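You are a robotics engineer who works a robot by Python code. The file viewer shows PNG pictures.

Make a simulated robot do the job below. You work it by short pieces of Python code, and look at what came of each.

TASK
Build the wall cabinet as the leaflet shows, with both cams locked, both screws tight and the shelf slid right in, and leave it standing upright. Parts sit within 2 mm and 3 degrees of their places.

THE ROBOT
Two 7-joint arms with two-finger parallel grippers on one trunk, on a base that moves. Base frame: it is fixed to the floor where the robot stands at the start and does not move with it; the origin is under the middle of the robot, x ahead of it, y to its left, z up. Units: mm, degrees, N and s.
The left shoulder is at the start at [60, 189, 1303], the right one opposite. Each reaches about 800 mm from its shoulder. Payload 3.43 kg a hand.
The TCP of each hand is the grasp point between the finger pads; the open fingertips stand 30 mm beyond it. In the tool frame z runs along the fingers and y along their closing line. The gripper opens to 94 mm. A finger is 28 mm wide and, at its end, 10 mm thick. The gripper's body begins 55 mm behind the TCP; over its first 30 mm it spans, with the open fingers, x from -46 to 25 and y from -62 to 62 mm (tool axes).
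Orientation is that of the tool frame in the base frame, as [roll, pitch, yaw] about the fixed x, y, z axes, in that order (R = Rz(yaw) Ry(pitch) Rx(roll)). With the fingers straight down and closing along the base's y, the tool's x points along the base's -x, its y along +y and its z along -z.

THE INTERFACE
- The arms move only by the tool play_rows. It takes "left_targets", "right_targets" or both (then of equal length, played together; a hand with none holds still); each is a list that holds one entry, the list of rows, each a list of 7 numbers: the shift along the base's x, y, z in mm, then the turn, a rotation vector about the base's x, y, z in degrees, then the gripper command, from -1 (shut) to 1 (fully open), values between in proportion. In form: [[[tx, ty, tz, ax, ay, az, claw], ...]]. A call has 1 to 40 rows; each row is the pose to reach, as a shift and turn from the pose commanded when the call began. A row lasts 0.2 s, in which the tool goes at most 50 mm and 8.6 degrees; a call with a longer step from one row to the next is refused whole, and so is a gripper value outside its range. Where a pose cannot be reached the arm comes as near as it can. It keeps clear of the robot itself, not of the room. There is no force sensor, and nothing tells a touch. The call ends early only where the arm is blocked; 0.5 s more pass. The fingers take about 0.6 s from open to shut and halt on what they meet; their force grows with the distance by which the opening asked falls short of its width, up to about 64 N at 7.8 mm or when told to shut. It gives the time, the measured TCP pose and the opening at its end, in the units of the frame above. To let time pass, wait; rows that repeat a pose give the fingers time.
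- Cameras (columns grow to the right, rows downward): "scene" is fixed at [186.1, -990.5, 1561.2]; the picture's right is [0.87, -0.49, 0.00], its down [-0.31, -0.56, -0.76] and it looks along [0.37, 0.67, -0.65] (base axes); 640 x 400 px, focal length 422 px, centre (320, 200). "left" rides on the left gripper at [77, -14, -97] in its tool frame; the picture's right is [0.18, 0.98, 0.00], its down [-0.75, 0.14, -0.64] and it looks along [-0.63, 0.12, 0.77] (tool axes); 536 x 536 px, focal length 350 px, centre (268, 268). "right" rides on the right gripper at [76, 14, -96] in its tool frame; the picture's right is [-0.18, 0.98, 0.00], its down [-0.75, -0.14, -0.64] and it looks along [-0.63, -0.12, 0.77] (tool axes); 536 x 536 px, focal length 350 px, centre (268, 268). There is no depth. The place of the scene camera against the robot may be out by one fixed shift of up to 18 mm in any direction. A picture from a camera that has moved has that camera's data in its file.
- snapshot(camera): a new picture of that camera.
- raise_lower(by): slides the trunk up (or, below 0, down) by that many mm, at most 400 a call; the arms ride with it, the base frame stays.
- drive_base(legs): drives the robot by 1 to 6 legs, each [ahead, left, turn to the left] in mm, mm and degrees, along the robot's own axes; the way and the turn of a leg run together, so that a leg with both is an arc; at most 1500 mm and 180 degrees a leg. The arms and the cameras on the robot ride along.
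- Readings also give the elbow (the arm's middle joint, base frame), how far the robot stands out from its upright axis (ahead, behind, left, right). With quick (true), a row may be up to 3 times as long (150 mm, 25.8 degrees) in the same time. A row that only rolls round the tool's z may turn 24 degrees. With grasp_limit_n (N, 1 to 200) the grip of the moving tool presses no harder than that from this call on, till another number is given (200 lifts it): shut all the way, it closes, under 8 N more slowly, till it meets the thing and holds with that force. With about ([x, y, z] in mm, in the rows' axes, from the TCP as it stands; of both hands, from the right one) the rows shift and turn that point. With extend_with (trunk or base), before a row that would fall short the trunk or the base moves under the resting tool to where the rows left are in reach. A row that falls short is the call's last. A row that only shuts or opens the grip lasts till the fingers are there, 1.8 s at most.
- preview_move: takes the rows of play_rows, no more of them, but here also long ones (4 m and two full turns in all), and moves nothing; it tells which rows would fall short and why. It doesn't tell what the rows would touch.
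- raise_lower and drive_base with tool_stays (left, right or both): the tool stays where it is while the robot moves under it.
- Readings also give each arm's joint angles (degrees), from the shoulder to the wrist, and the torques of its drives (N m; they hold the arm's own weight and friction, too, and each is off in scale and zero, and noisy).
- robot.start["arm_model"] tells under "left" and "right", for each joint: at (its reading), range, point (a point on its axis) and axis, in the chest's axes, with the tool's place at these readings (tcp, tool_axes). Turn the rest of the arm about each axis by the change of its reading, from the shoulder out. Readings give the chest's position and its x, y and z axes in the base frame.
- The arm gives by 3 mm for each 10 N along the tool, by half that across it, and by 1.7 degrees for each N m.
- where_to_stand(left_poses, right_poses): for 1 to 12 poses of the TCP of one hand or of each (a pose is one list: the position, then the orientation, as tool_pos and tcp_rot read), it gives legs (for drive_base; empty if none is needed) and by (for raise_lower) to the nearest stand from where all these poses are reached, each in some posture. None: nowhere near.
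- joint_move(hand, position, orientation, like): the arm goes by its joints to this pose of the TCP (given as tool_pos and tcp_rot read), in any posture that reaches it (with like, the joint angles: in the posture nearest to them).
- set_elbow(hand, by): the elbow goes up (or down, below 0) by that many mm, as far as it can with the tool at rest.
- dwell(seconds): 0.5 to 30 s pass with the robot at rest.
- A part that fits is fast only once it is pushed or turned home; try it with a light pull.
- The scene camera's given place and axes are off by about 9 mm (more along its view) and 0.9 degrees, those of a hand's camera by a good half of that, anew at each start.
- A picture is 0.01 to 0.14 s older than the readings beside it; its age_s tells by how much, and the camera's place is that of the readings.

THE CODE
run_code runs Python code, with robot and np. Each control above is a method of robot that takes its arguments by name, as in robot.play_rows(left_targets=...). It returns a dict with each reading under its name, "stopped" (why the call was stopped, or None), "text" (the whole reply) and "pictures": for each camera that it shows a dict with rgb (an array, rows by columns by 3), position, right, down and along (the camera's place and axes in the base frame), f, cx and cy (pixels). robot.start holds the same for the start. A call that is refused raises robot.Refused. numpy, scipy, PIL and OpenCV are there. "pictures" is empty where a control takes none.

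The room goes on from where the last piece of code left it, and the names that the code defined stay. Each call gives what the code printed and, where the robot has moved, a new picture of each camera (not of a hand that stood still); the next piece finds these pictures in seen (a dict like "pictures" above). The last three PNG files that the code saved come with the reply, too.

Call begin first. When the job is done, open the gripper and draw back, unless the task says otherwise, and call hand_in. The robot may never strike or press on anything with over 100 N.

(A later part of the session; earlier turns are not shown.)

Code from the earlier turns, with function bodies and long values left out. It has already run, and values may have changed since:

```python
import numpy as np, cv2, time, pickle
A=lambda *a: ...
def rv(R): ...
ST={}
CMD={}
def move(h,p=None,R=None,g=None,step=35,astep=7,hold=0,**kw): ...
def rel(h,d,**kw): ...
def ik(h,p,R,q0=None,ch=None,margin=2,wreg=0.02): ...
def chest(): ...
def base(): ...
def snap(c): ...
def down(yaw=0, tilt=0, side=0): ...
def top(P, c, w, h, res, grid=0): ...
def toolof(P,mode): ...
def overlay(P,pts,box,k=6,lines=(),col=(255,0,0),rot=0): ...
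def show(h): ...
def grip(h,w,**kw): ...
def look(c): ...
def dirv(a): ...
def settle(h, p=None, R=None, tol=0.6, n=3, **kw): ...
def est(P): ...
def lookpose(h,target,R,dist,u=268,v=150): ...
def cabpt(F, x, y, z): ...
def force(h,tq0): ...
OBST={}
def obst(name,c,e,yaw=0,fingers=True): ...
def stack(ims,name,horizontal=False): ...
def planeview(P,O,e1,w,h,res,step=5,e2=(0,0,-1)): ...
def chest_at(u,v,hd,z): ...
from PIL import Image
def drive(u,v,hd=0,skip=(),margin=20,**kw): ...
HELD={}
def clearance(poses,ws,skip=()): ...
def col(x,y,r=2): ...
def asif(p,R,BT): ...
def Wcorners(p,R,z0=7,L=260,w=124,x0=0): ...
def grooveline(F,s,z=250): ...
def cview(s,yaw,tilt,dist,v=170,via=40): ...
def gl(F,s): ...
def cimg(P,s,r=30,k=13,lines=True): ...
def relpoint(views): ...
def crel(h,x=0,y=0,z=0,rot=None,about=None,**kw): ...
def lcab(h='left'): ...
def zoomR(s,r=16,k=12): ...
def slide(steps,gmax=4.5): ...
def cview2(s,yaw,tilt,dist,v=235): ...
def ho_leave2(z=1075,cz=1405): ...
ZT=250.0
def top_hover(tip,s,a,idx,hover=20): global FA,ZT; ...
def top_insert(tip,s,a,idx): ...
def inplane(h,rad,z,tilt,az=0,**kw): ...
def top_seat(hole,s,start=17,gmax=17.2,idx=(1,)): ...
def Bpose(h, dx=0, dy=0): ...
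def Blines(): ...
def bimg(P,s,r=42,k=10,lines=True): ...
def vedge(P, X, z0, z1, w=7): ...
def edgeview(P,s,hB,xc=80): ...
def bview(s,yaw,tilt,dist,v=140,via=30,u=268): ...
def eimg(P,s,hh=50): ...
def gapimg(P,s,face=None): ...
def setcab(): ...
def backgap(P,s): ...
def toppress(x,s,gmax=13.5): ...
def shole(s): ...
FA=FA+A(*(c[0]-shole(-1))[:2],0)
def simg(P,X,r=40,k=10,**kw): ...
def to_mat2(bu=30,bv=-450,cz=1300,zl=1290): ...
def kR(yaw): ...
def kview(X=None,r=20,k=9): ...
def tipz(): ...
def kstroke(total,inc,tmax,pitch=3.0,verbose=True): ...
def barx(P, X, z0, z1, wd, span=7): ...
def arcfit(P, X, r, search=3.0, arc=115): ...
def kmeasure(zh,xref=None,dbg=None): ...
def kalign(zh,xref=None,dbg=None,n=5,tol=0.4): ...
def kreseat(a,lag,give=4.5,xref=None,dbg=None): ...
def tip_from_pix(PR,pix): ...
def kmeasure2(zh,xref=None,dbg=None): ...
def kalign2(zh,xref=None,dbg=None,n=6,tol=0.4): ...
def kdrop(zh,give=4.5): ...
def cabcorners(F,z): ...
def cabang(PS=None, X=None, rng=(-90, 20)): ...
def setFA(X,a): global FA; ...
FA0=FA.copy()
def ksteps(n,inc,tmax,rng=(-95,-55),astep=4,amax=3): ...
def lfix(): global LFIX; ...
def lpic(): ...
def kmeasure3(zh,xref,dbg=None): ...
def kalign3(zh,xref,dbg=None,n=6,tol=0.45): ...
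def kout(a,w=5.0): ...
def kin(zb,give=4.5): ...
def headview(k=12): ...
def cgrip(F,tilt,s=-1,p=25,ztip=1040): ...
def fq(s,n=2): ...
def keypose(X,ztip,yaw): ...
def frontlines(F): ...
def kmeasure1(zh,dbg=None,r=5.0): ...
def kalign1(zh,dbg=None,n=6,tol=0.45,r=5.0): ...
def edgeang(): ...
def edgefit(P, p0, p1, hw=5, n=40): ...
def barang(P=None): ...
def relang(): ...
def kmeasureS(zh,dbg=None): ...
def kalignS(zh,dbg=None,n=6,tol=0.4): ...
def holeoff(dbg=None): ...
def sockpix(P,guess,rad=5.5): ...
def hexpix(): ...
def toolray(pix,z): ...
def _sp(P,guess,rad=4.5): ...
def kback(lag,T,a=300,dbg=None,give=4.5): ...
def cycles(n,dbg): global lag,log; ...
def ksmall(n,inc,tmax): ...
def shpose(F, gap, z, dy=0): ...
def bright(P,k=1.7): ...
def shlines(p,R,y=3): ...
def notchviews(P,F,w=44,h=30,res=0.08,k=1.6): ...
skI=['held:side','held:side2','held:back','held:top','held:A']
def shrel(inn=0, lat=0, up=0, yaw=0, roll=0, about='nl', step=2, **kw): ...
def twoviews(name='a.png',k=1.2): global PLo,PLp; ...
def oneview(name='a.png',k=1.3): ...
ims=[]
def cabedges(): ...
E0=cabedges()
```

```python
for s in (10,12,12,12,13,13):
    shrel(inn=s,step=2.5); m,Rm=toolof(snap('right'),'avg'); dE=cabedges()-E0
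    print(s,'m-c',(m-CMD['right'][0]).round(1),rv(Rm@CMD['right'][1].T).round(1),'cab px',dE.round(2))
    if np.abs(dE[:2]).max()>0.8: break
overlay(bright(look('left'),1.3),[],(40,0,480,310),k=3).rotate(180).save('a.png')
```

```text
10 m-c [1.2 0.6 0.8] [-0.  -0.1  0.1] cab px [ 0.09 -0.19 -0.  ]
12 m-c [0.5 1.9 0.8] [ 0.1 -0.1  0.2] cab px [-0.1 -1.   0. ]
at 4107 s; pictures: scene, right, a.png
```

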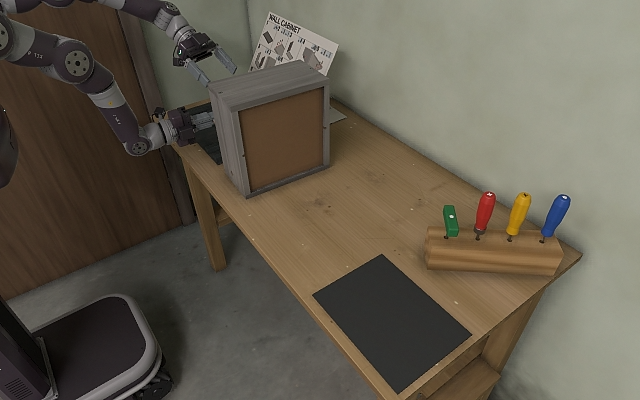

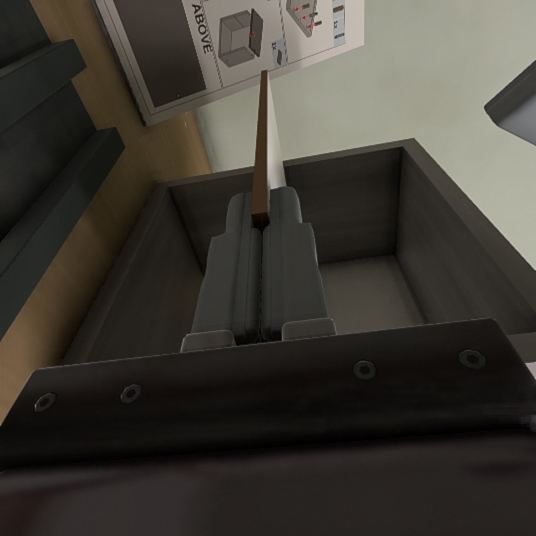

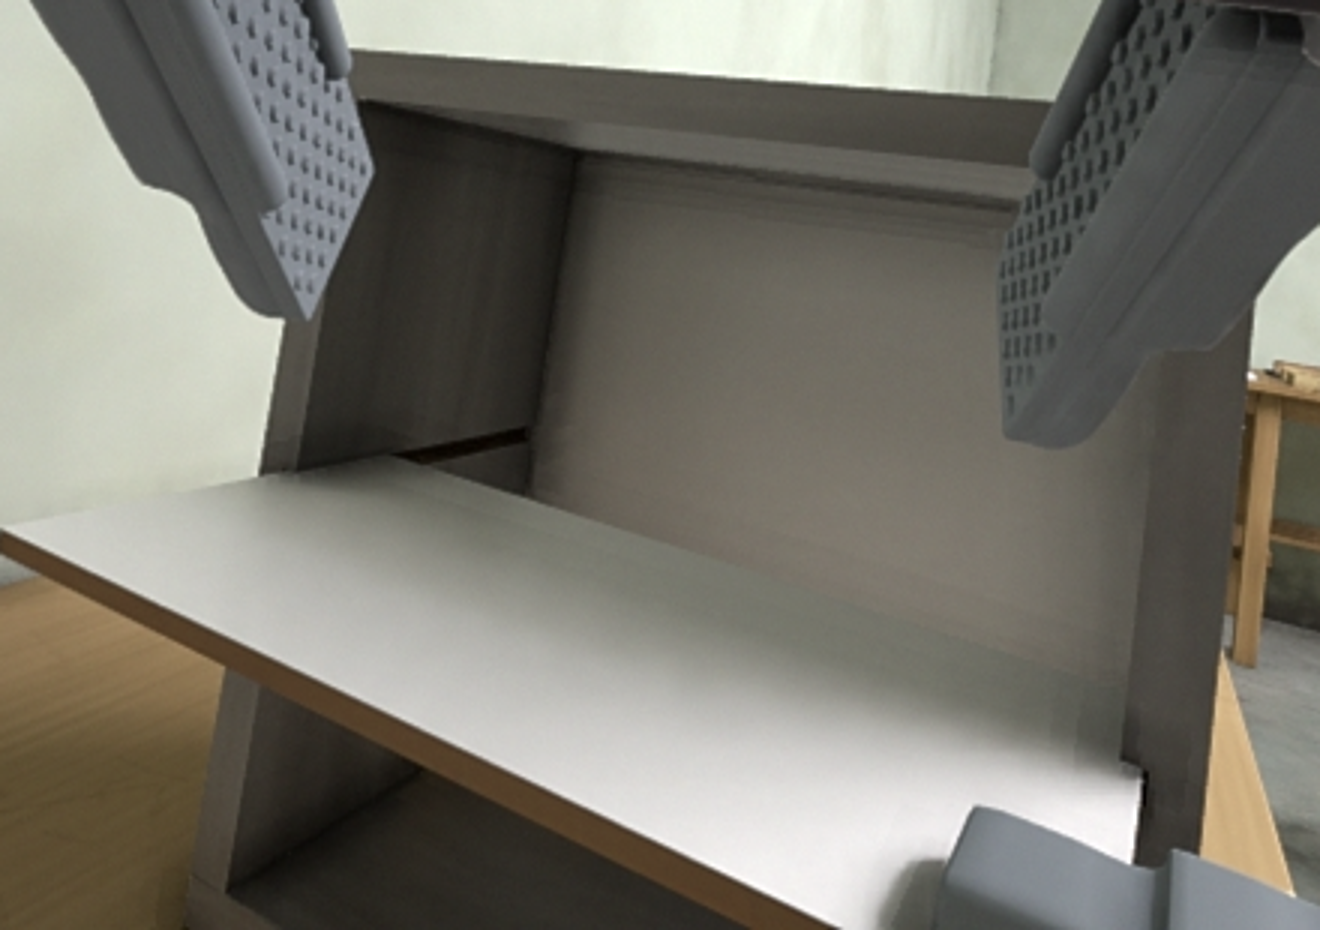

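```python
print(chest()[0]); P=est(look('left')); Fv=FA.copy(); Fv[2]=-93; stack(notchviews(P,Fv,k=1.3,res=0.06),'a.png',True); show('right')
```

```text
[-158.49  109.43 1225.8 ]
right t=4107.3 p [436.5  44.8 959.9] rpy [89.8 -0.1 85.7] w 4.9 | m-c [-0.1 -0.1  1.4] [ 0.1 -0.1  0.1] q [-22  56  58  52  28 -78  84]
at 4107 s; pictures: a.png
```

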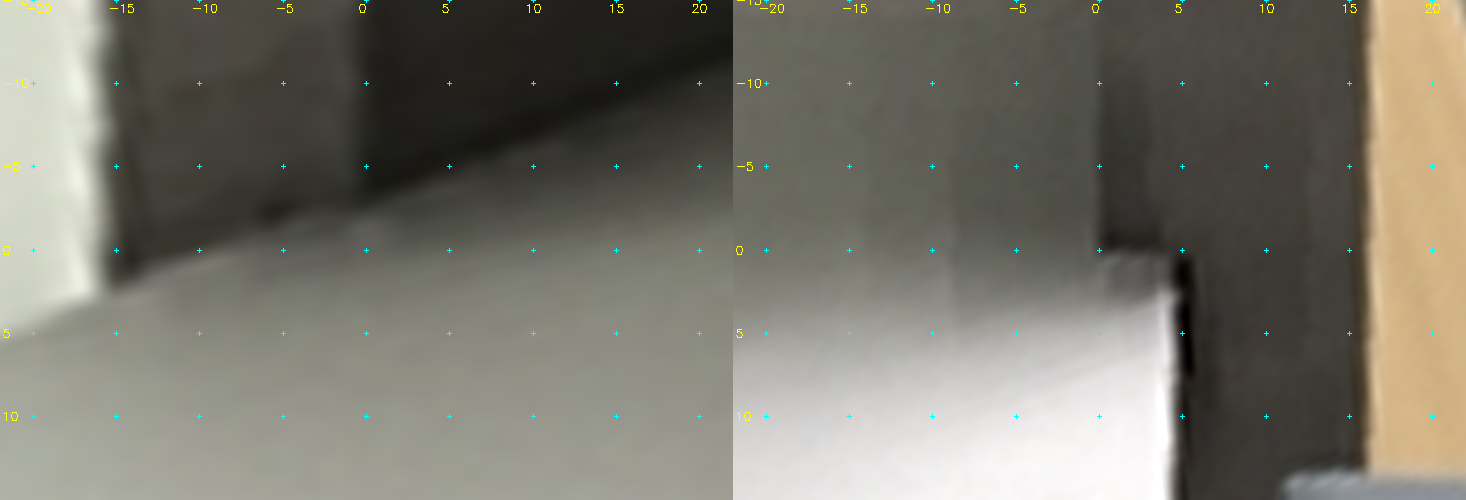

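```python
E0=cabedges()
for i,s in enumerate((12,12,13,13)):
    shrel(inn=s,lat=-0.5 if i==0 else 0,step=2.5); m,Rm=toolof(snap('right'),'avg'); dE=cabedges()-E0
    print(s,'m-c',(m-CMD['right'][0]).round(1),rv(Rm@CMD['right'][1].T).round(1),'cab px',dE.round(2),chest()[0][2])
    if abs(dE[0])>0.8 or abs(dE[1])>1.6: break
overlay(bright(look('left'),1.3),[],(40,0,480,310),k=3).rotate(180).save('a.png')
```

```text
12 m-c [0.4 0.5 0.7] [ 0.  -0.1  0.2] cab px [-0.09  0.   -0.1 ] 1225.8
12 m-c [ 1.2 -0.4  1. ] [-0.  -0.1  0.2] cab px [-0.    0.   -0.01] 1225.8
13 m-c [2.  0.6 0.3] [-0.  -0.1  0.2] cab px [0. 0. 0.] 1225.8
13 m-c [ 1.2 -0.1  0.2] [ 0.  -0.1  0.2] cab px [ 0.21 -0.19 -0.  ] 1225.8
at 4113 s; pictures: scene, right, a.png
```

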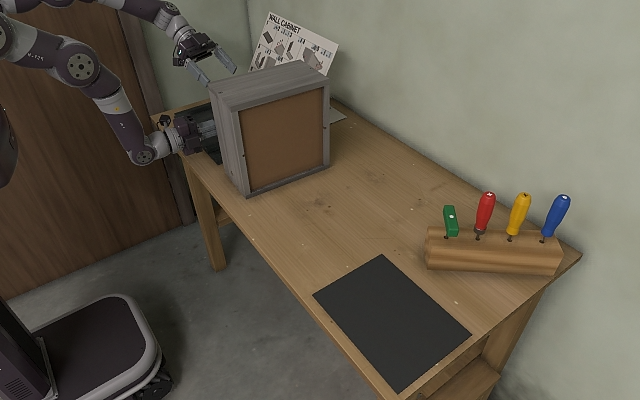

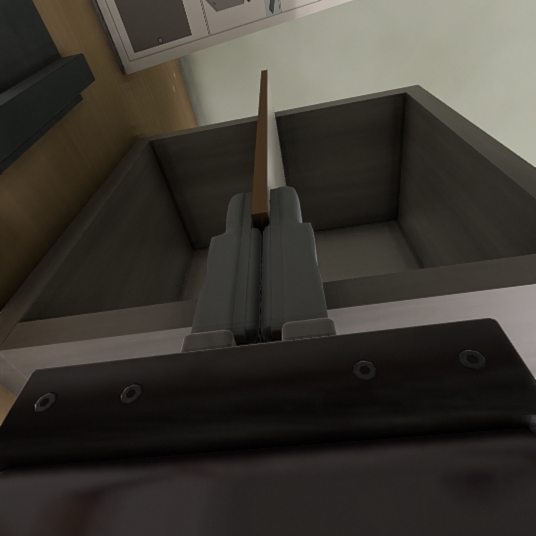

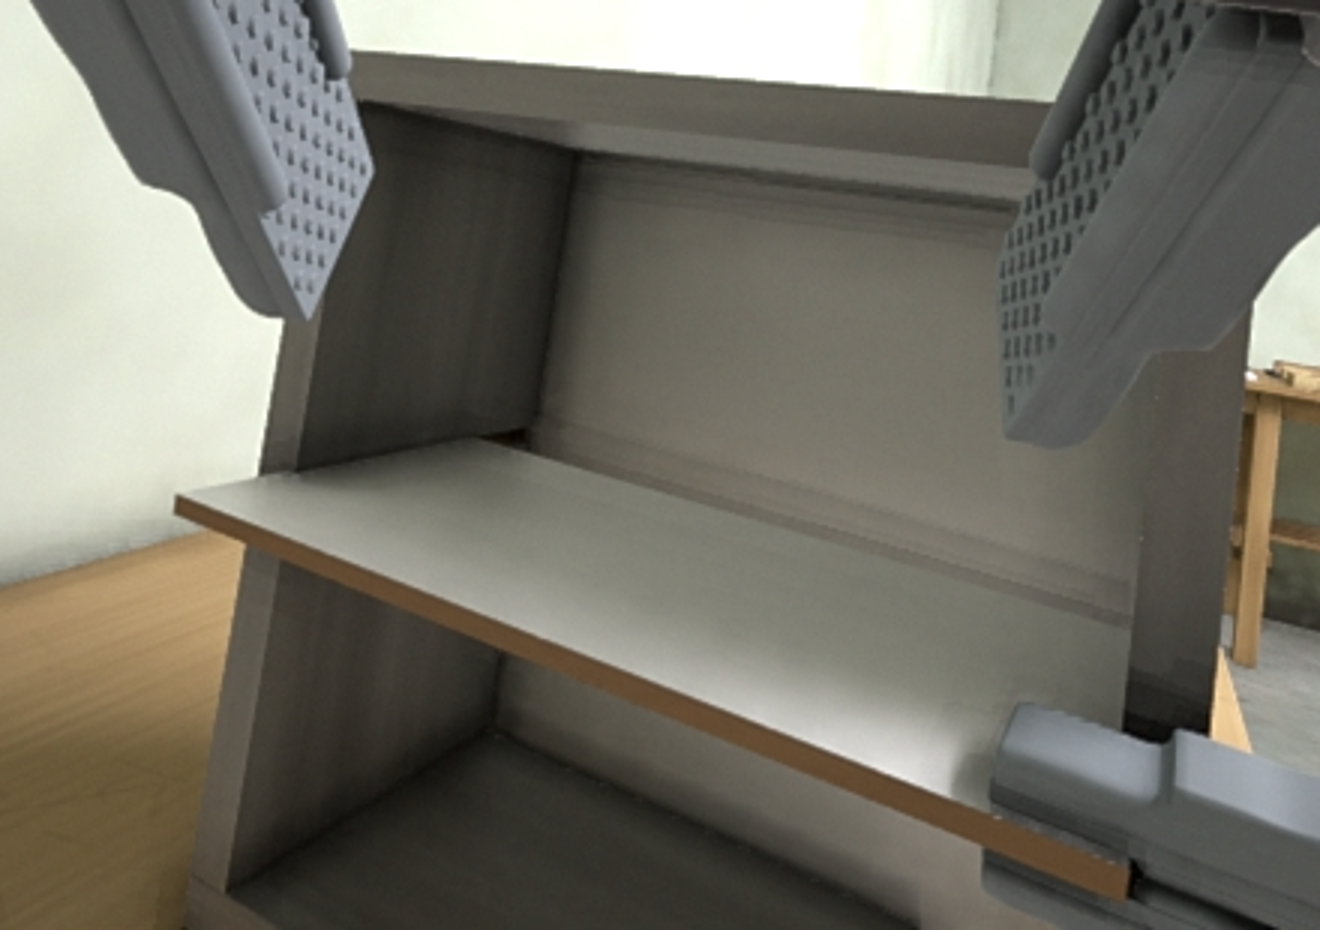

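```python
skJ=skI+['f:side','f:side2']; HELD.pop('right')
grip('right',20,skip=skJ); rel('right',-CMD['right'][1][:,2]*45+dirv(FA[2]+180)*3,step=6,free=False,quiet=True,skip=skJ); print(cabedges()-E0)
rel('right',[-100,-20,0],step=20)
c=cabpt(FA0*0+A(FA[0],FA[1],-93),-70,-127,0); FA[:2]=(c+dirv(-94.2)*70+dirv(-4.2)*127)[:2]; setcab(); print(FA)
c=cabpt(FA,-91,0,0); c[2]=958; obst('shelf',c,(22,125,3),FA[2])
def pushpose(h,x,tilt=75,y=0,z=958):
    R=down(FA[2] if h=='left' else FA[2]+180,tilt); t=cabpt(FA,x,y,0); t[2]=z; return t-R[:,2]*30,R
for b,zc in (((20,-70,0),1240),((60,-80,0),1260),((100,-90,0),1260)):
    ch=chest_at(*b,zc); print(b)
    for x in (-135,-70): r=ik('left',*pushpose('left',x),A(0,70,10,50,-100,-70,50),ch); print('  L',np.round(r[0]),round(r[1],1))
    for x in (130,71): r=ik('right',*pushpose('right',x),A(0,70,10,50,100,-70,-50),ch); print('  R',np.round(r[0]),round(r[1],1))
```

```text
[0.19 0.2  0.  ]
right t=4117.9 p [288.5 -18.8 959.2] rpy [89.8  0.  85.8] w 20.4 | m-c [ 0.7 -0.3  0.7] [-0.  -0.1  0.2] q [ -22   42   80   71   28 -102   96]
[ 555.6  -112.71  -94.2 ]
(20, -70, 0)
  L [  15.   85.   11.   44. -114.  -90.   38.] 0.0
  L [   8.   80.   15.   49. -108.  -84.   35.] 0.0
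  R [  25.   83.    8.   56. -116.  -89.   31.] 0.0
  R [  18.   79.    9.   62. -110.  -84.   28.] 0.0
(60, -80, 0)
  L [  17.   80.   17.   52. -116.  -87.   29.] 0.0
  L [   9.   76.   21.   56. -109.  -82.   26.] 0.0
  R [  26.   79.   12.   65. -116.  -85.   22.] 0.0
  R [  19.   77.   13.   71. -109.  -81.   19.] 0.0
(100, -90, 0)
  L [  20.   73.   23.   61. -117.  -85.   21.] 0.0
  L [  12.   69.   27.   65. -110.  -81.   18.] 0.0
  R [  27.   74.   16.   76. -116.  -81.   14.] 0.0
  R [  19.   72.   16.   81. -108.  -78.   10.] 0.0
at 4118 s; pictures: scene, right
```

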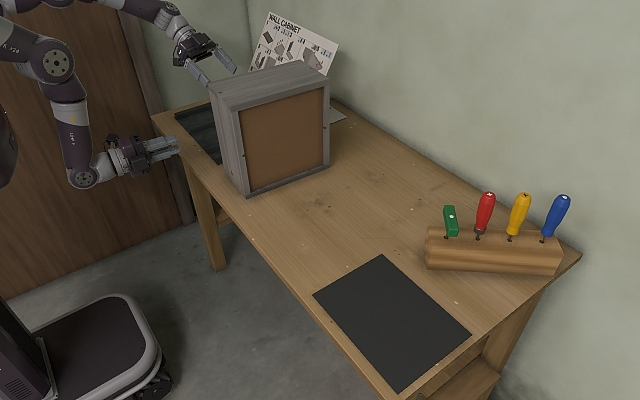

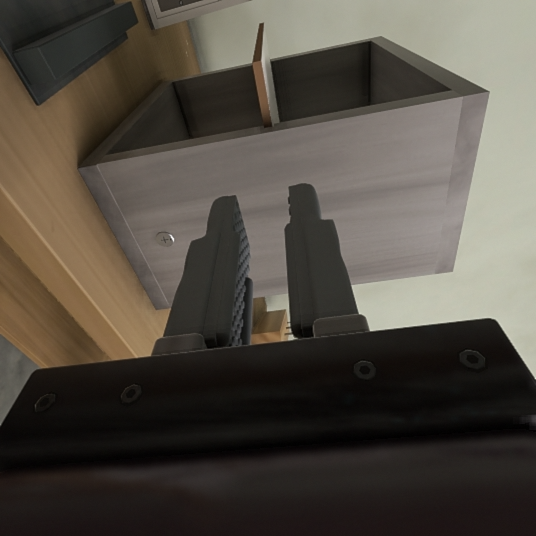

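```python
move('left',A(400,190,1120),down(-55,55),step=25,quiet=True); move('left',A(290,260,1100),down(-45,58),step=25)
move('right',A(275,-130,1000),down(0,75),step=20,astep=6); grip('right',0)
drive(-160,-100,0)
move('left',A(270,150,1080),down(-65,60),step=25); move('right',A(260,-350,1020),down(55,65),step=20)
drive(60,-100,0); print(base(),chest()[0]); show('left'); show('right')
```

```text
left t=4122.1 p [ 289.9  262.3 1100.8] rpy [-179.4   57.9  135.6] w 93.8 | m-c [-0.1  2.3  0.8] [-0.2  0.3  0.1] q [ 17  11  38 114 -74 -52  19]
right t=4125.7 p [ 276.7 -129.6 1000. ] rpy [179.3  75.1 179.3] w 20.4 | m-c [1.7 0.4 0. ] [ 0.2 -0.1 -0. ] q [ 17  20  76  97 -16 -87  -3]
base [-163.82  -98.41   -0.6 ] None stands out [516.0, 244.0, 331.0, 309.0]
left t=4130.3 p [ 270.1  151.5 1079.1] rpy [179.8  60.  115.1] w 93.8 | m-c [ 0.1  1.5 -0.9] [ 0.  -0.1  0.3] q [  37   29   30   98 -113  -67   25]
right t=4132.5 p [ 260.5 -347.7 1020.9] rpy [ 179.7   64.9 -125. ] w 0.1 | m-c [0.5 2.3 0.9] [-0.   0.2  0.3] q [  39   28   51   87 -101  -67   15]
base [  65.3  -103.57   -0.2 ] None stands out [501.0, 265.0, 470.0, 459.0]
[  65.3  -103.57   -0.2 ] [  70.56 -103.41 1225.2 ]
left t=4134.7 p [ 501.5  151.1 1078.4] rpy [-179.8   60.   115.6] w 93.8 | m-c [0. 0. 0.] [0. 0. 0.] q [  37   29   30   97 -113  -67   25]
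right t=4134.7 p [ 495.  -348.4 1019.6] rpy [ 179.6   65.  -124.8] w 0.1 | m-c [0. 0. 0.] [0. 0. 0.] q [  39   28   51   87 -101  -67   15]
at 4135 s; pictures: scene, right, left
```

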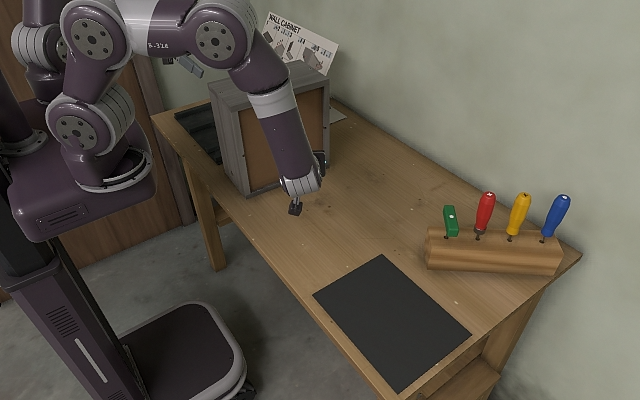

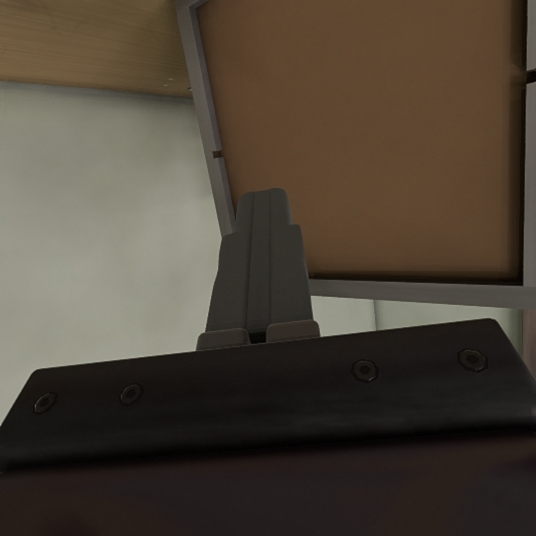

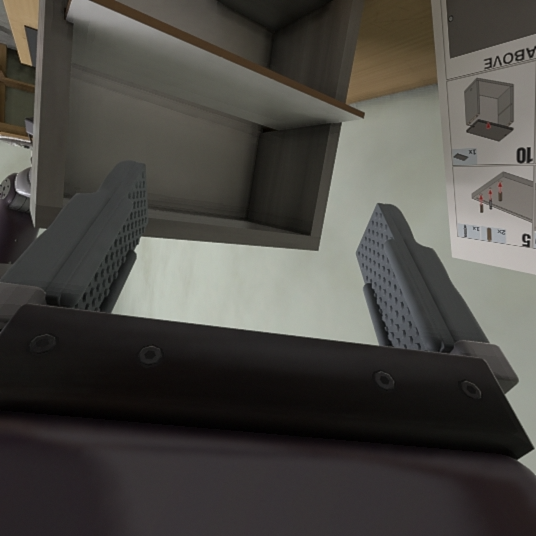

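```python
p,R=pushpose('left',-135); move('left',p+A(0,50,50),R,step=20,quiet=True); PLq=est(settle('left',p,R,step=12,skip=['f:shelf'])); show('left')
p,R=pushpose('right',98); move('right',p+A(0,-50,25),R,step=20,quiet=True); PRq=est(settle('right',p,R,step=12,skip=['f:back'])); show('right')
def shelflines(F,x):
    L=[]
    for z in (955,961):
        q=[cabpt(F,x+138.5,-124.5,0),cabpt(F,x,-124.5,0),cabpt(F,x,124.5,0),cabpt(F,x+138.5,124.5,0)]; L.append([A(a[0],a[1],z) for a in q])
    return L
def backlines(F): return [[cabpt(F,80,y,-16),cabpt(F,80,y,ZT+16)] for y in (-119,119)]+[[cabpt(F,80,-135,z),cabpt(F,80,135,z)] for z in (0,ZT)]
overlay(bright(PLq,1.4),[],(0,0,536,330),k=2.6,lines=shelflines(FA,-113)).rotate(180).save('a.png')
overlay(bright(PRq,1.4),[],(0,0,536,330),k=2,lines=backlines(FA)).rotate(180).save('b.png')
```

```text
left t=4138.9 p [568.4  50.6 965.5] rpy [-179.3   74.9   86.2] w 93.8 | m-c [ 0.3 -0.1 -0.1] [ 0.   0.1 -0.1] q [  20   73   18   57 -118  -89   29]
right t=4142.1 p [ 546.4 -238.9  964.9] rpy [-178.8   74.9  -93.3] w 0.1 | m-c [ 0.1  0.3 -0.5] [-0.1 -0.2 -0.1] q [  20   58   38   61 -110  -82   22]
at 4142 s; pictures: scene, right, left, a.png, b.png
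```

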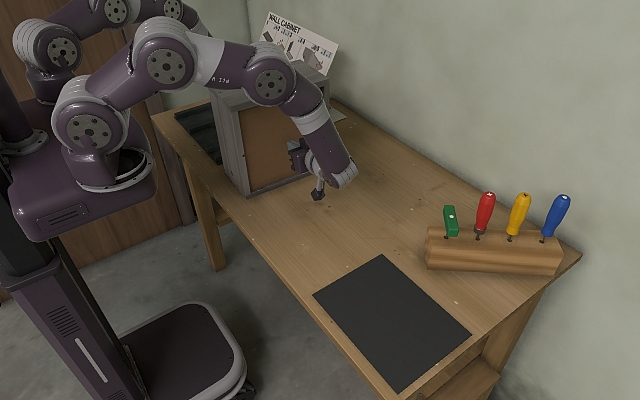

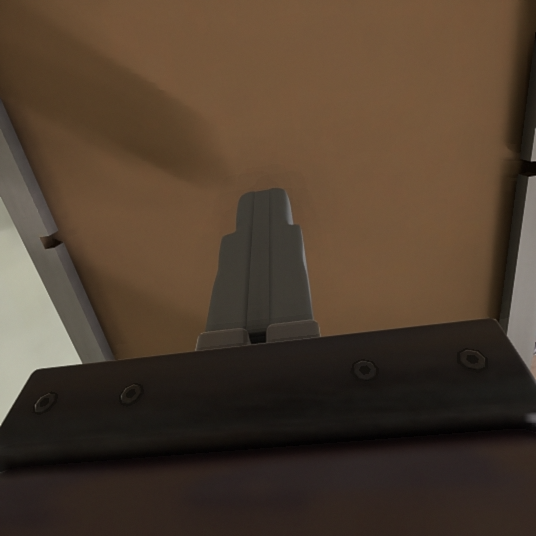

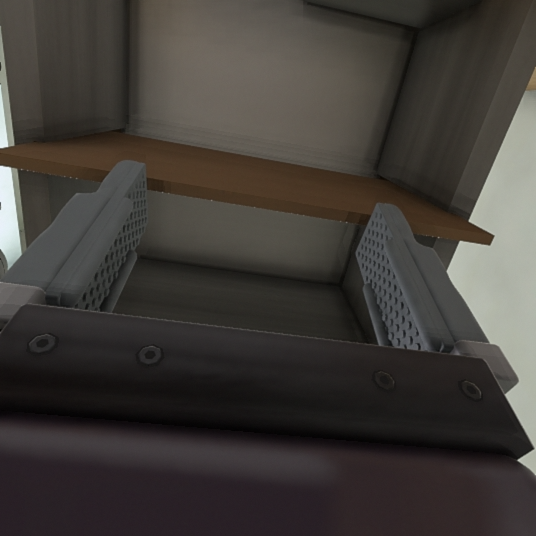

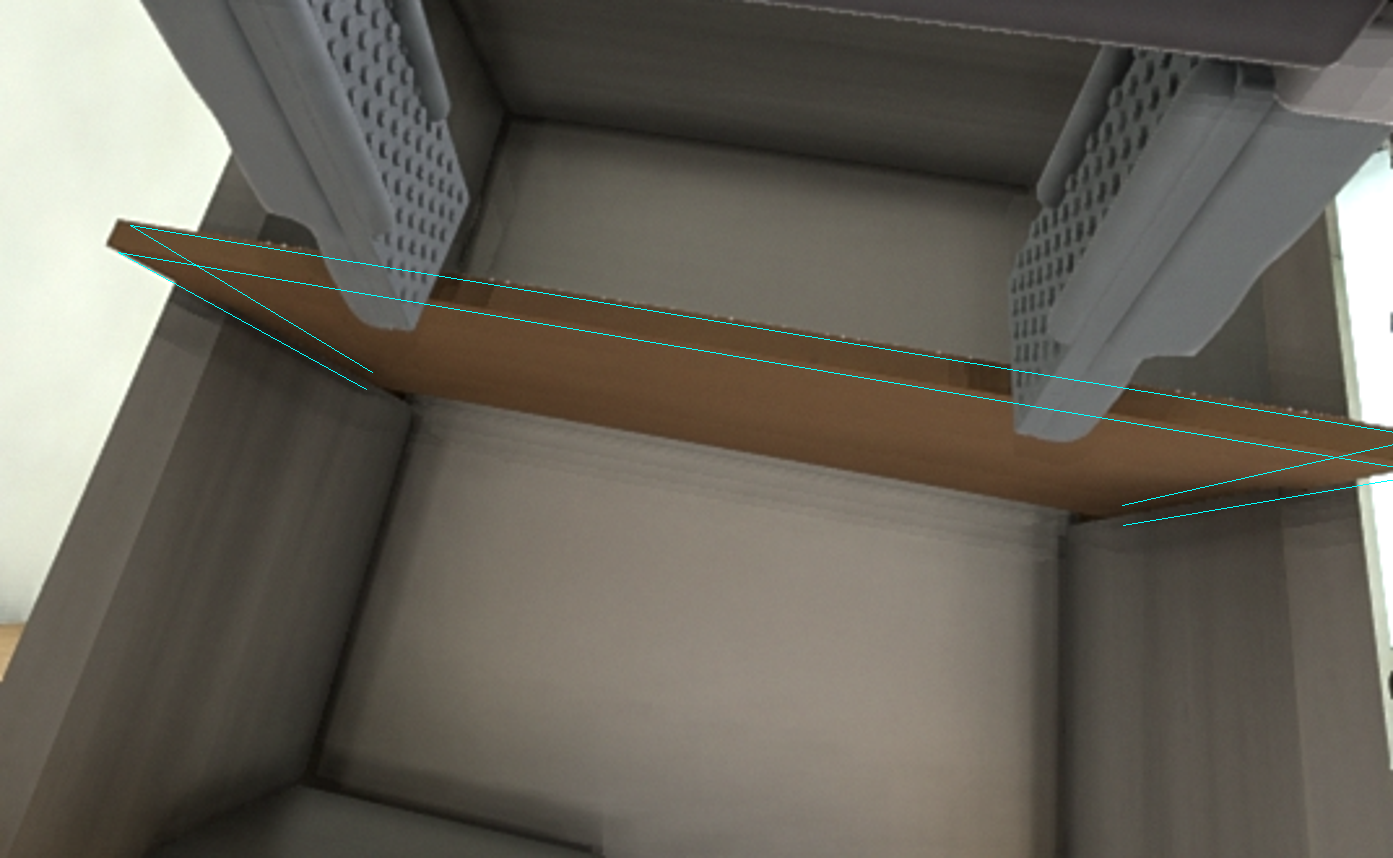

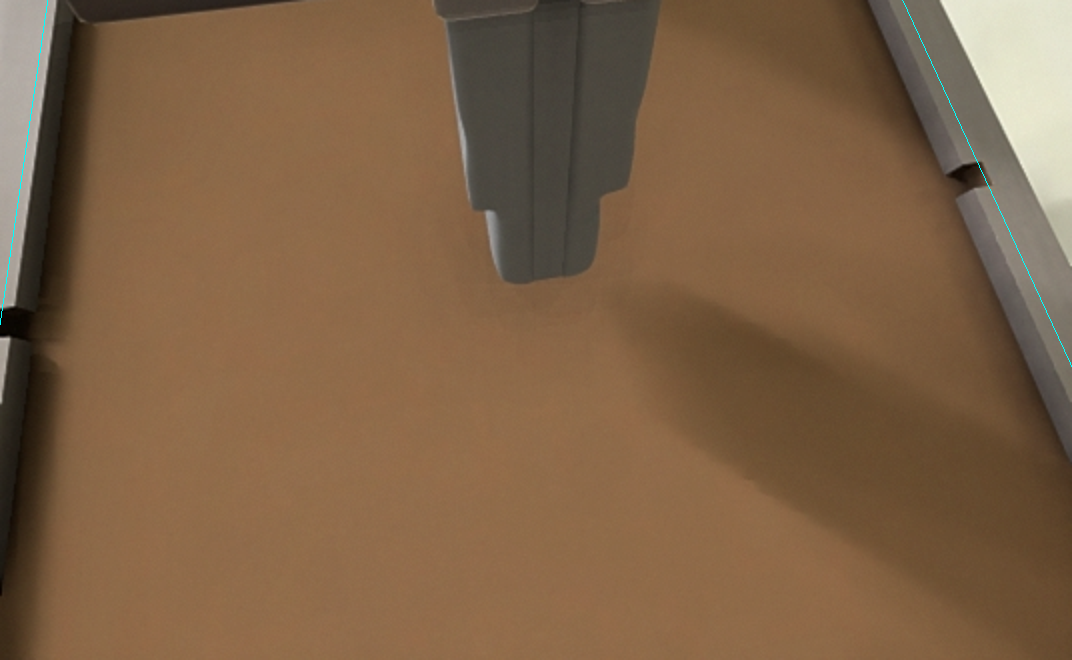

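```python
skQ=['f:shelf','f:back','f:side','f:side2','shelf']
p,R=pushpose('right',74); move('right',p,R,step=5,free=False,skip=skQ,margin=0)
n=dirv(FA[2]); tqL=A(ST['left_joint torques']); tqR=A(ST['right_joint torques'])
def both():
    mL=toolof(snap('left'),'avg')[0]; mR=toolof(snap('right'),'avg')[0]
    return 'L give %.1f F %s | R give %.1f F %s'%(-(mL-CMD['left'][0])@n,force('left',tqL).round(0),(mR-CMD['right'][0])@n,force('right',tqR).round(0))
ims=[]
for x in (-116,-105,-90,-78,-72):
    p,R=pushpose('left',x); move('left',p,R,step=3,free=False,quiet=True,tol=25,skip=skQ,margin=0); print(x,both())
PLq=est(look('left')); overlay(bright(PLq,1.4),[],(0,0,536,330),k=2.6,lines=shelflines(FA,-72)).rotate(180).save('a.png')
```

```text
right t=4143.5 p [ 546.2 -216.3  966.5] rpy [180.   75.1 -94.2] w 0.1 | m-c [-1.9 -0.9  0.7] [ 0.1 -0.   0. ] q [  17   57   39   62 -107  -81   21]
-116 L give 0.6 F [ 1. -2. -0.] | R give 0.6 F [ 0.  0. -0.]
-105 L give 0.5 F [-0. -1. -1.] | R give 0.6 F [ 0.  1. -0.]
-90 L give -0.7 F [ 0. -1. -1.] | R give 0.7 F [-0.  0. -0.]
-78 L give -1.9 F [-0. -2. -1.] | R give 0.7 F [ 0.  0. -0.]
-72 L give 1.0 F [-1. -4. -1.] | R give 0.1 F [ 0. -0.  0.]
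at 4150 s; pictures: scene, right, left, a.png
```

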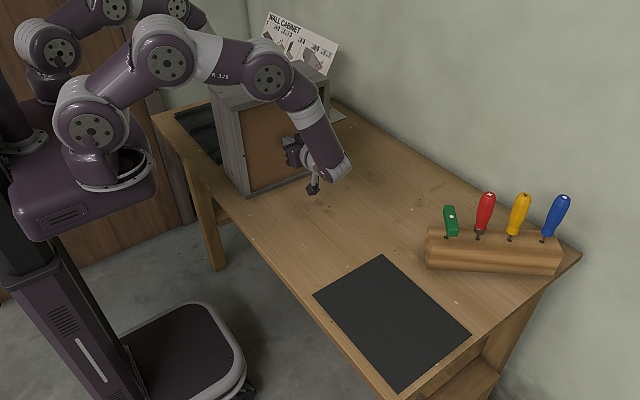

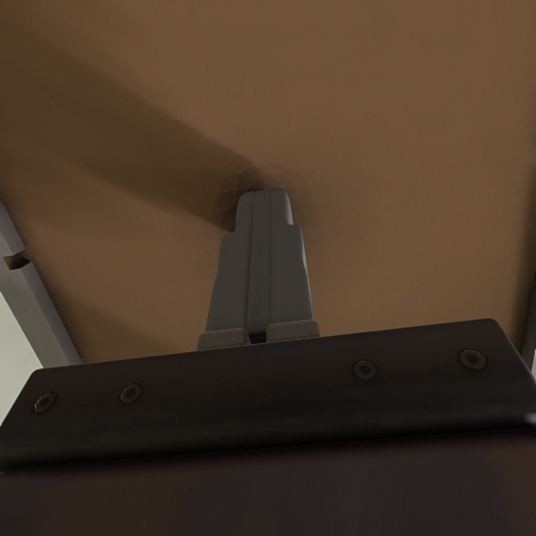

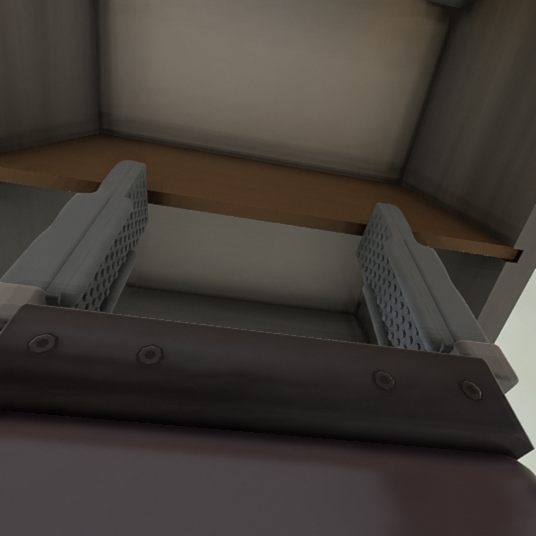

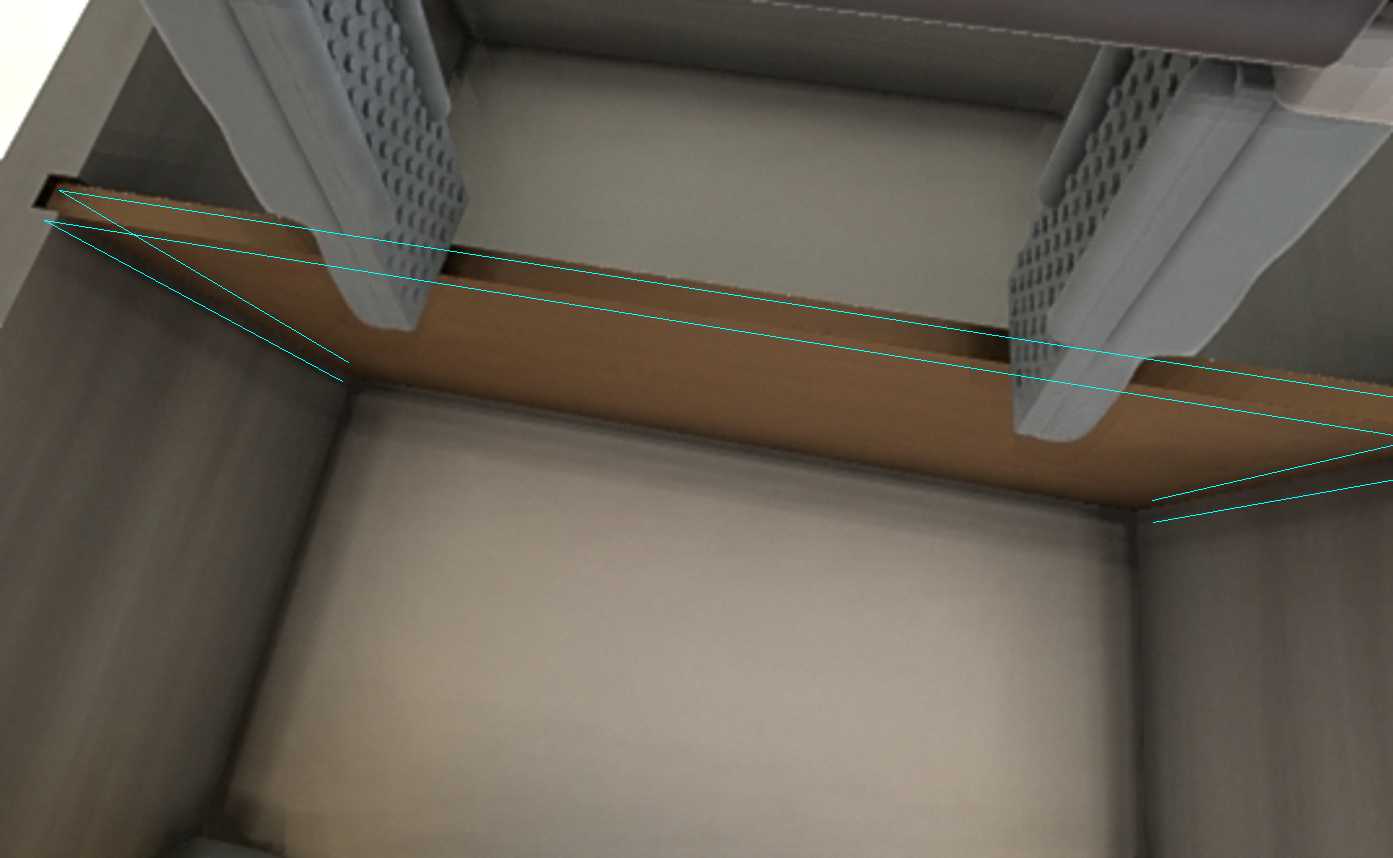

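```python
for xl,xr in ((-70,72),(-67.5,69.5),(-65,67),(-63,65)):
    move('right',*pushpose('right',xr),step=1.5,free=False,quiet=True,tol=25,skip=skQ,margin=-20)
    move('left',*pushpose('left',xl),step=1.5,free=False,quiet=True,tol=25,skip=skQ,margin=-20); print(xl,xr,both())
    if abs(force('left',tqL)@n)>24: break
PLq2=est(look('left'))
stack([overlay(bright(P,1.5),[],(470,225,536,290),k=10).rotate(180) for P in (PLq,PLq2)],'a.png',True)
```

```text
-70 72 L give 2.3 F [-0. -7.  0.] | R give -1.3 F [ 0.  1. -0.]
-67.5 69.5 L give 4.4 F [  1. -15.   0.] | R give 1.3 F [ 1.  7. -1.]
-65 67 L give 6.8 F [  0. -21.  -0.] | R give 4.9 F [-0. 16.  4.]
-63 65 L give 8.9 F [  2. -26.  -1.] | R give 6.8 F [ 0. 20.  4.]
at 4155 s; pictures: scene, a.png
```

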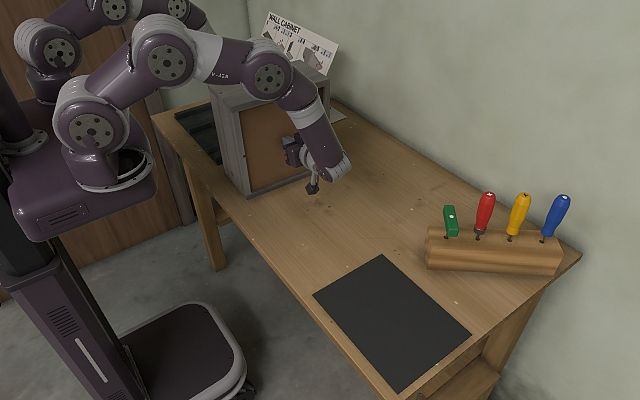

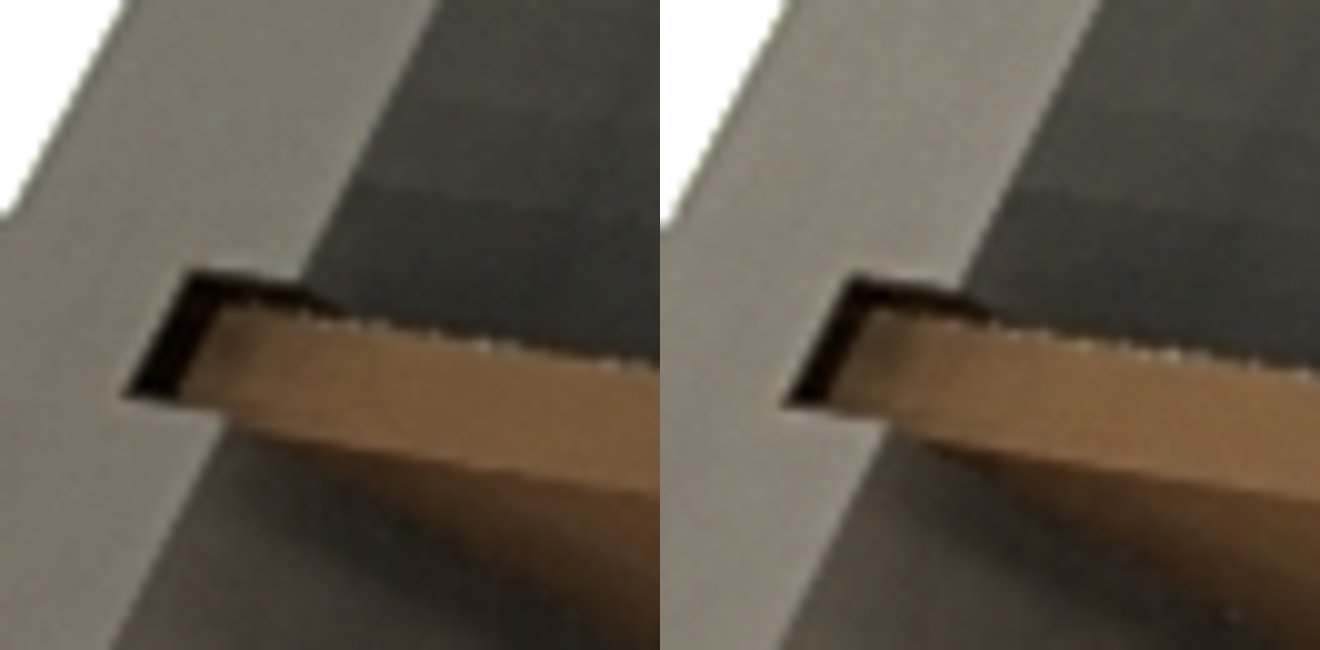

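```python
for xl,xr in ((-67,69),(-71,73),(-80,82)):
    move('right',*pushpose('right',xr),step=2,free=False,quiet=True,tol=25,skip=skQ,margin=-20)
    move('left',*pushpose('left',xl),step=2,free=False,quiet=True,tol=25,skip=skQ,margin=-20)
move('right',*pushpose('right',170),step=12,quiet=True,skip=skQ); move('left',*pushpose('left',-140),step=12,quiet=True,skip=skQ)
OBST.pop('shelf'); c=cabpt(FA,0,0,0); c[2]=958; obst('shelf',c,(70,125,3),FA[2])
Rl=down(-94,52); Pv=est(settle('left',lookpose('left',A(560,-110,960),Rl,300,v=105),Rl,step=20)); show('left')
overlay(bright(Pv,1.5),[],(0,0,536,320),k=3).rotate(180).save('a.png')
top(bright(Pv,1.5),A(556,-112,961),200,300,0.25,20) is None
stack([top(bright(Pv,1.5),A(556,-112,961),200,300,0.25,20)],'b.png')
```

```text
left t=4166.0 p [ 567.8   37.9 1076.7] rpy [179.8  51.9  85.9] w 93.8 | m-c [ 0.1  0.3 -0.2] [ 0.  -0.1  0.1] q [  14   41   20   78 -128  -72   40]
at 4166 s; pictures: scene, right, left, a.png, b.png
```

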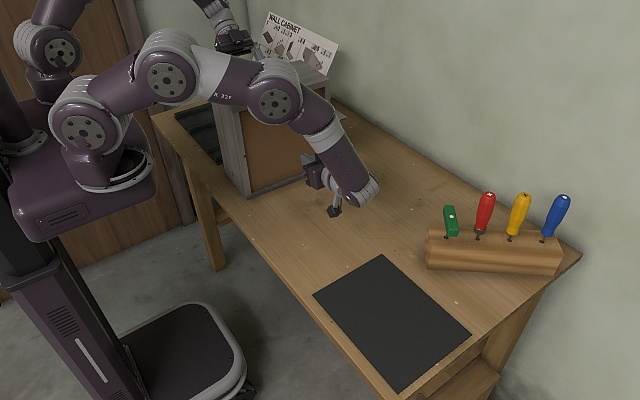

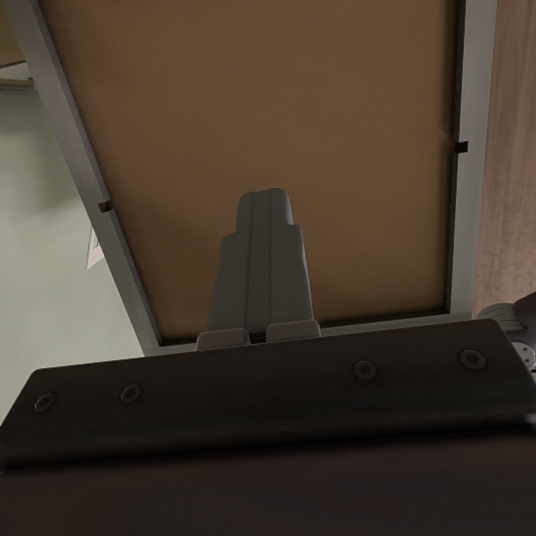

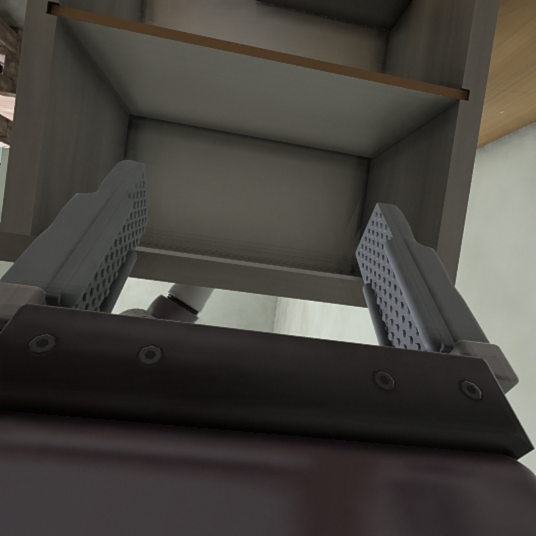

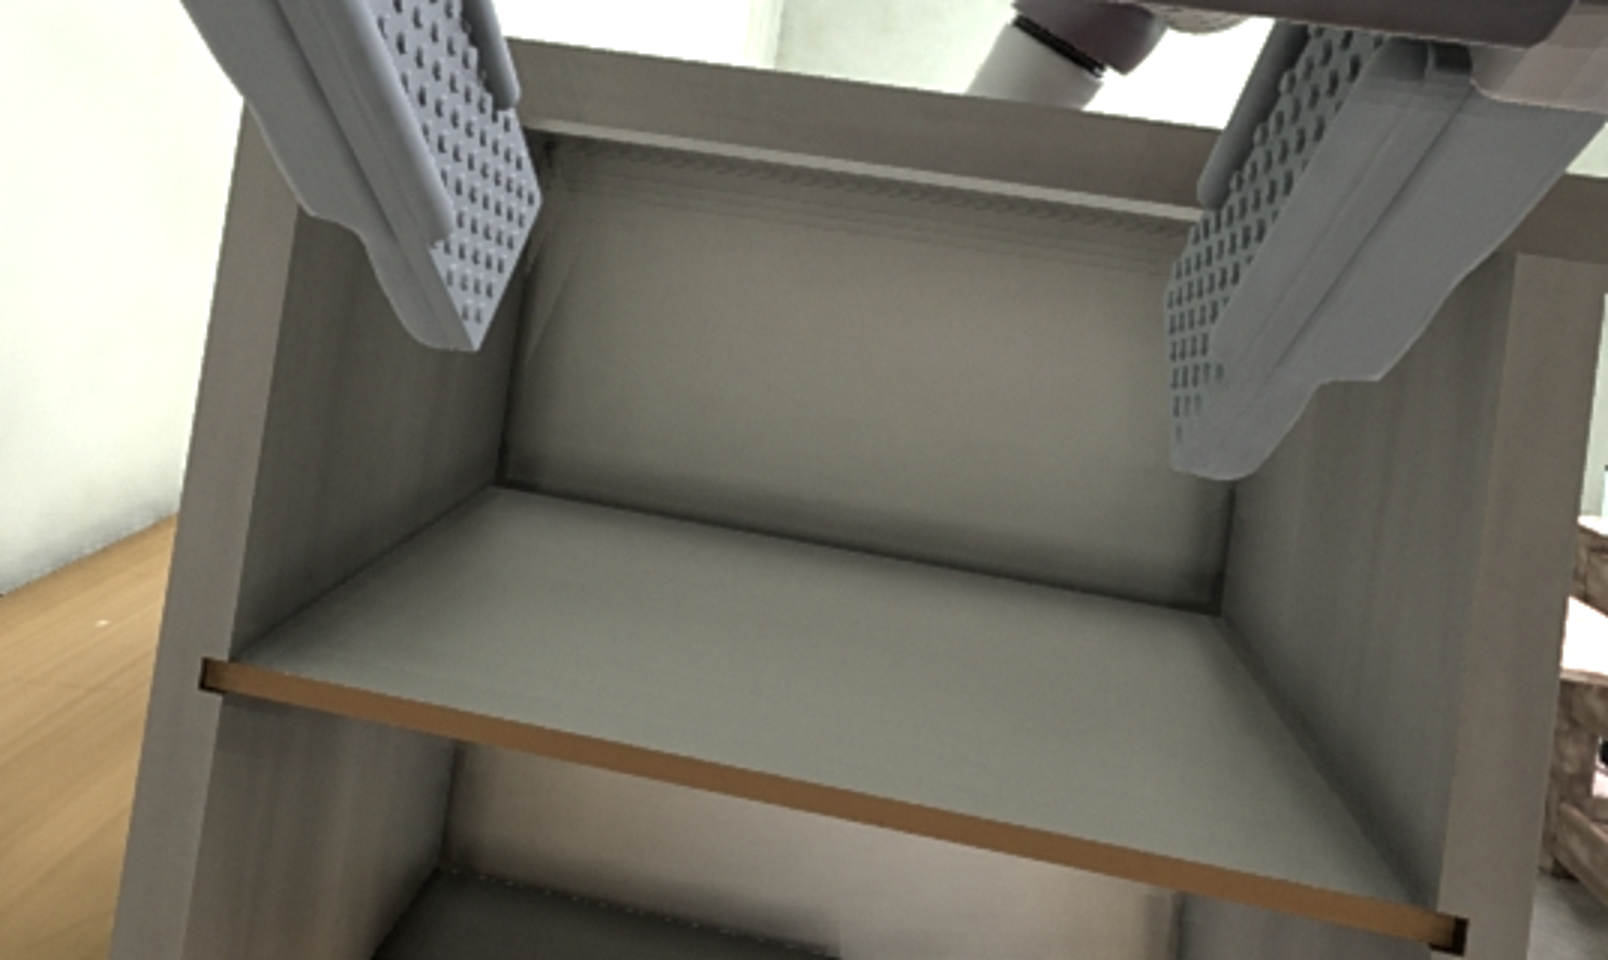

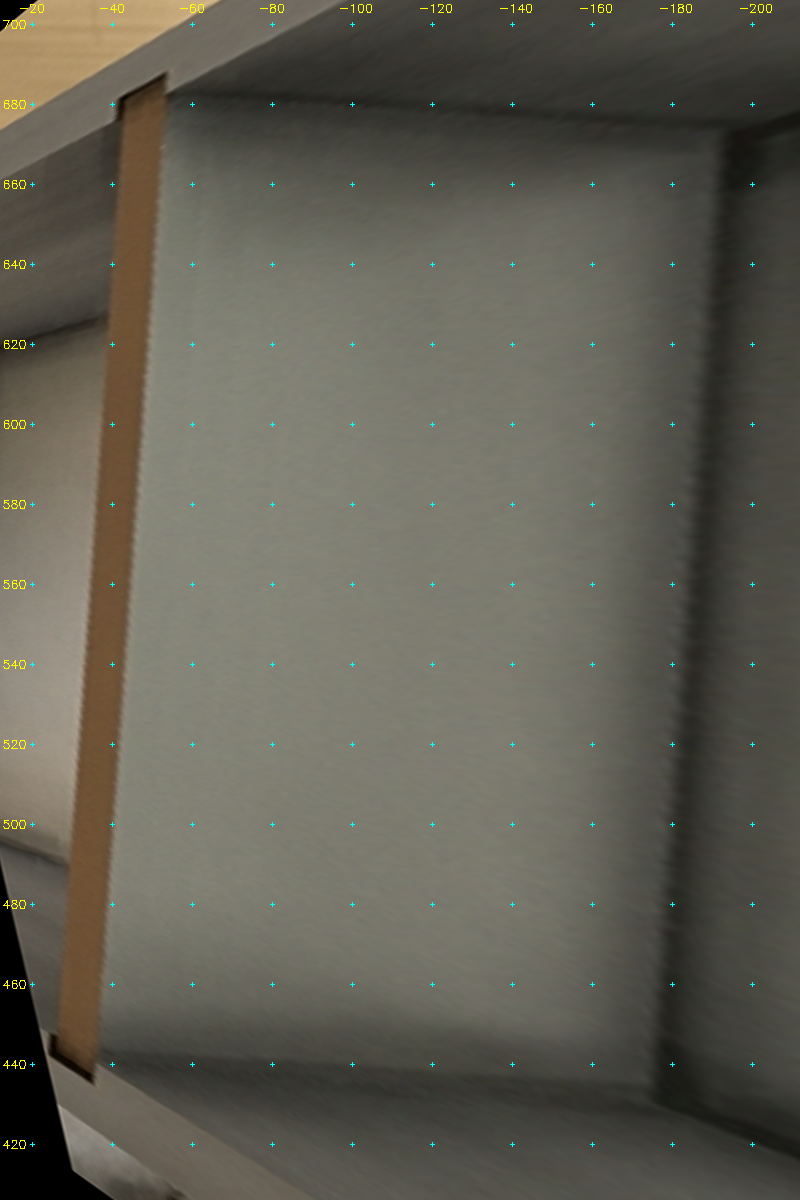

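```python
ims=[]; Ps=[]
for s in (1,-1):
    O=cabpt(FA,-70,119*s,0); O[2]=958; Rl=down(-94,36); p=lookpose('left',O,Rl,215,v=85)
    print(p,clearance({'left':(p,Rl),'right':CMD['right']},{'left':94,'right':0}))
    P=est(settle('left',p,Rl,step=20)); Ps.append(P); d=P['position']-O; print('tan',d[2]/(-d@dirv(FA[2])),'lat',(d@dirv(FA[2]+90))/(-d@dirv(FA[2])))
    ims.append(Image.fromarray(planeview(bright(P,1.5),O,dirv(FA[2]-90),32,24,0.045,step=2)))
stack(ims,'a.png',True)
```

```text
[ 684.73  -14.48 1065.11] (np.float64(27.3381341464639), 'left finger - top')
tan 0.8832186462894579 lat -0.04243683620539929
[ 447.37    2.95 1065.11] (np.float64(27.672079898376666), 'left finger - top')
tan 0.8883378566341638 lat -0.0447811085709057
at 4172 s; pictures: scene, left, a.png
```

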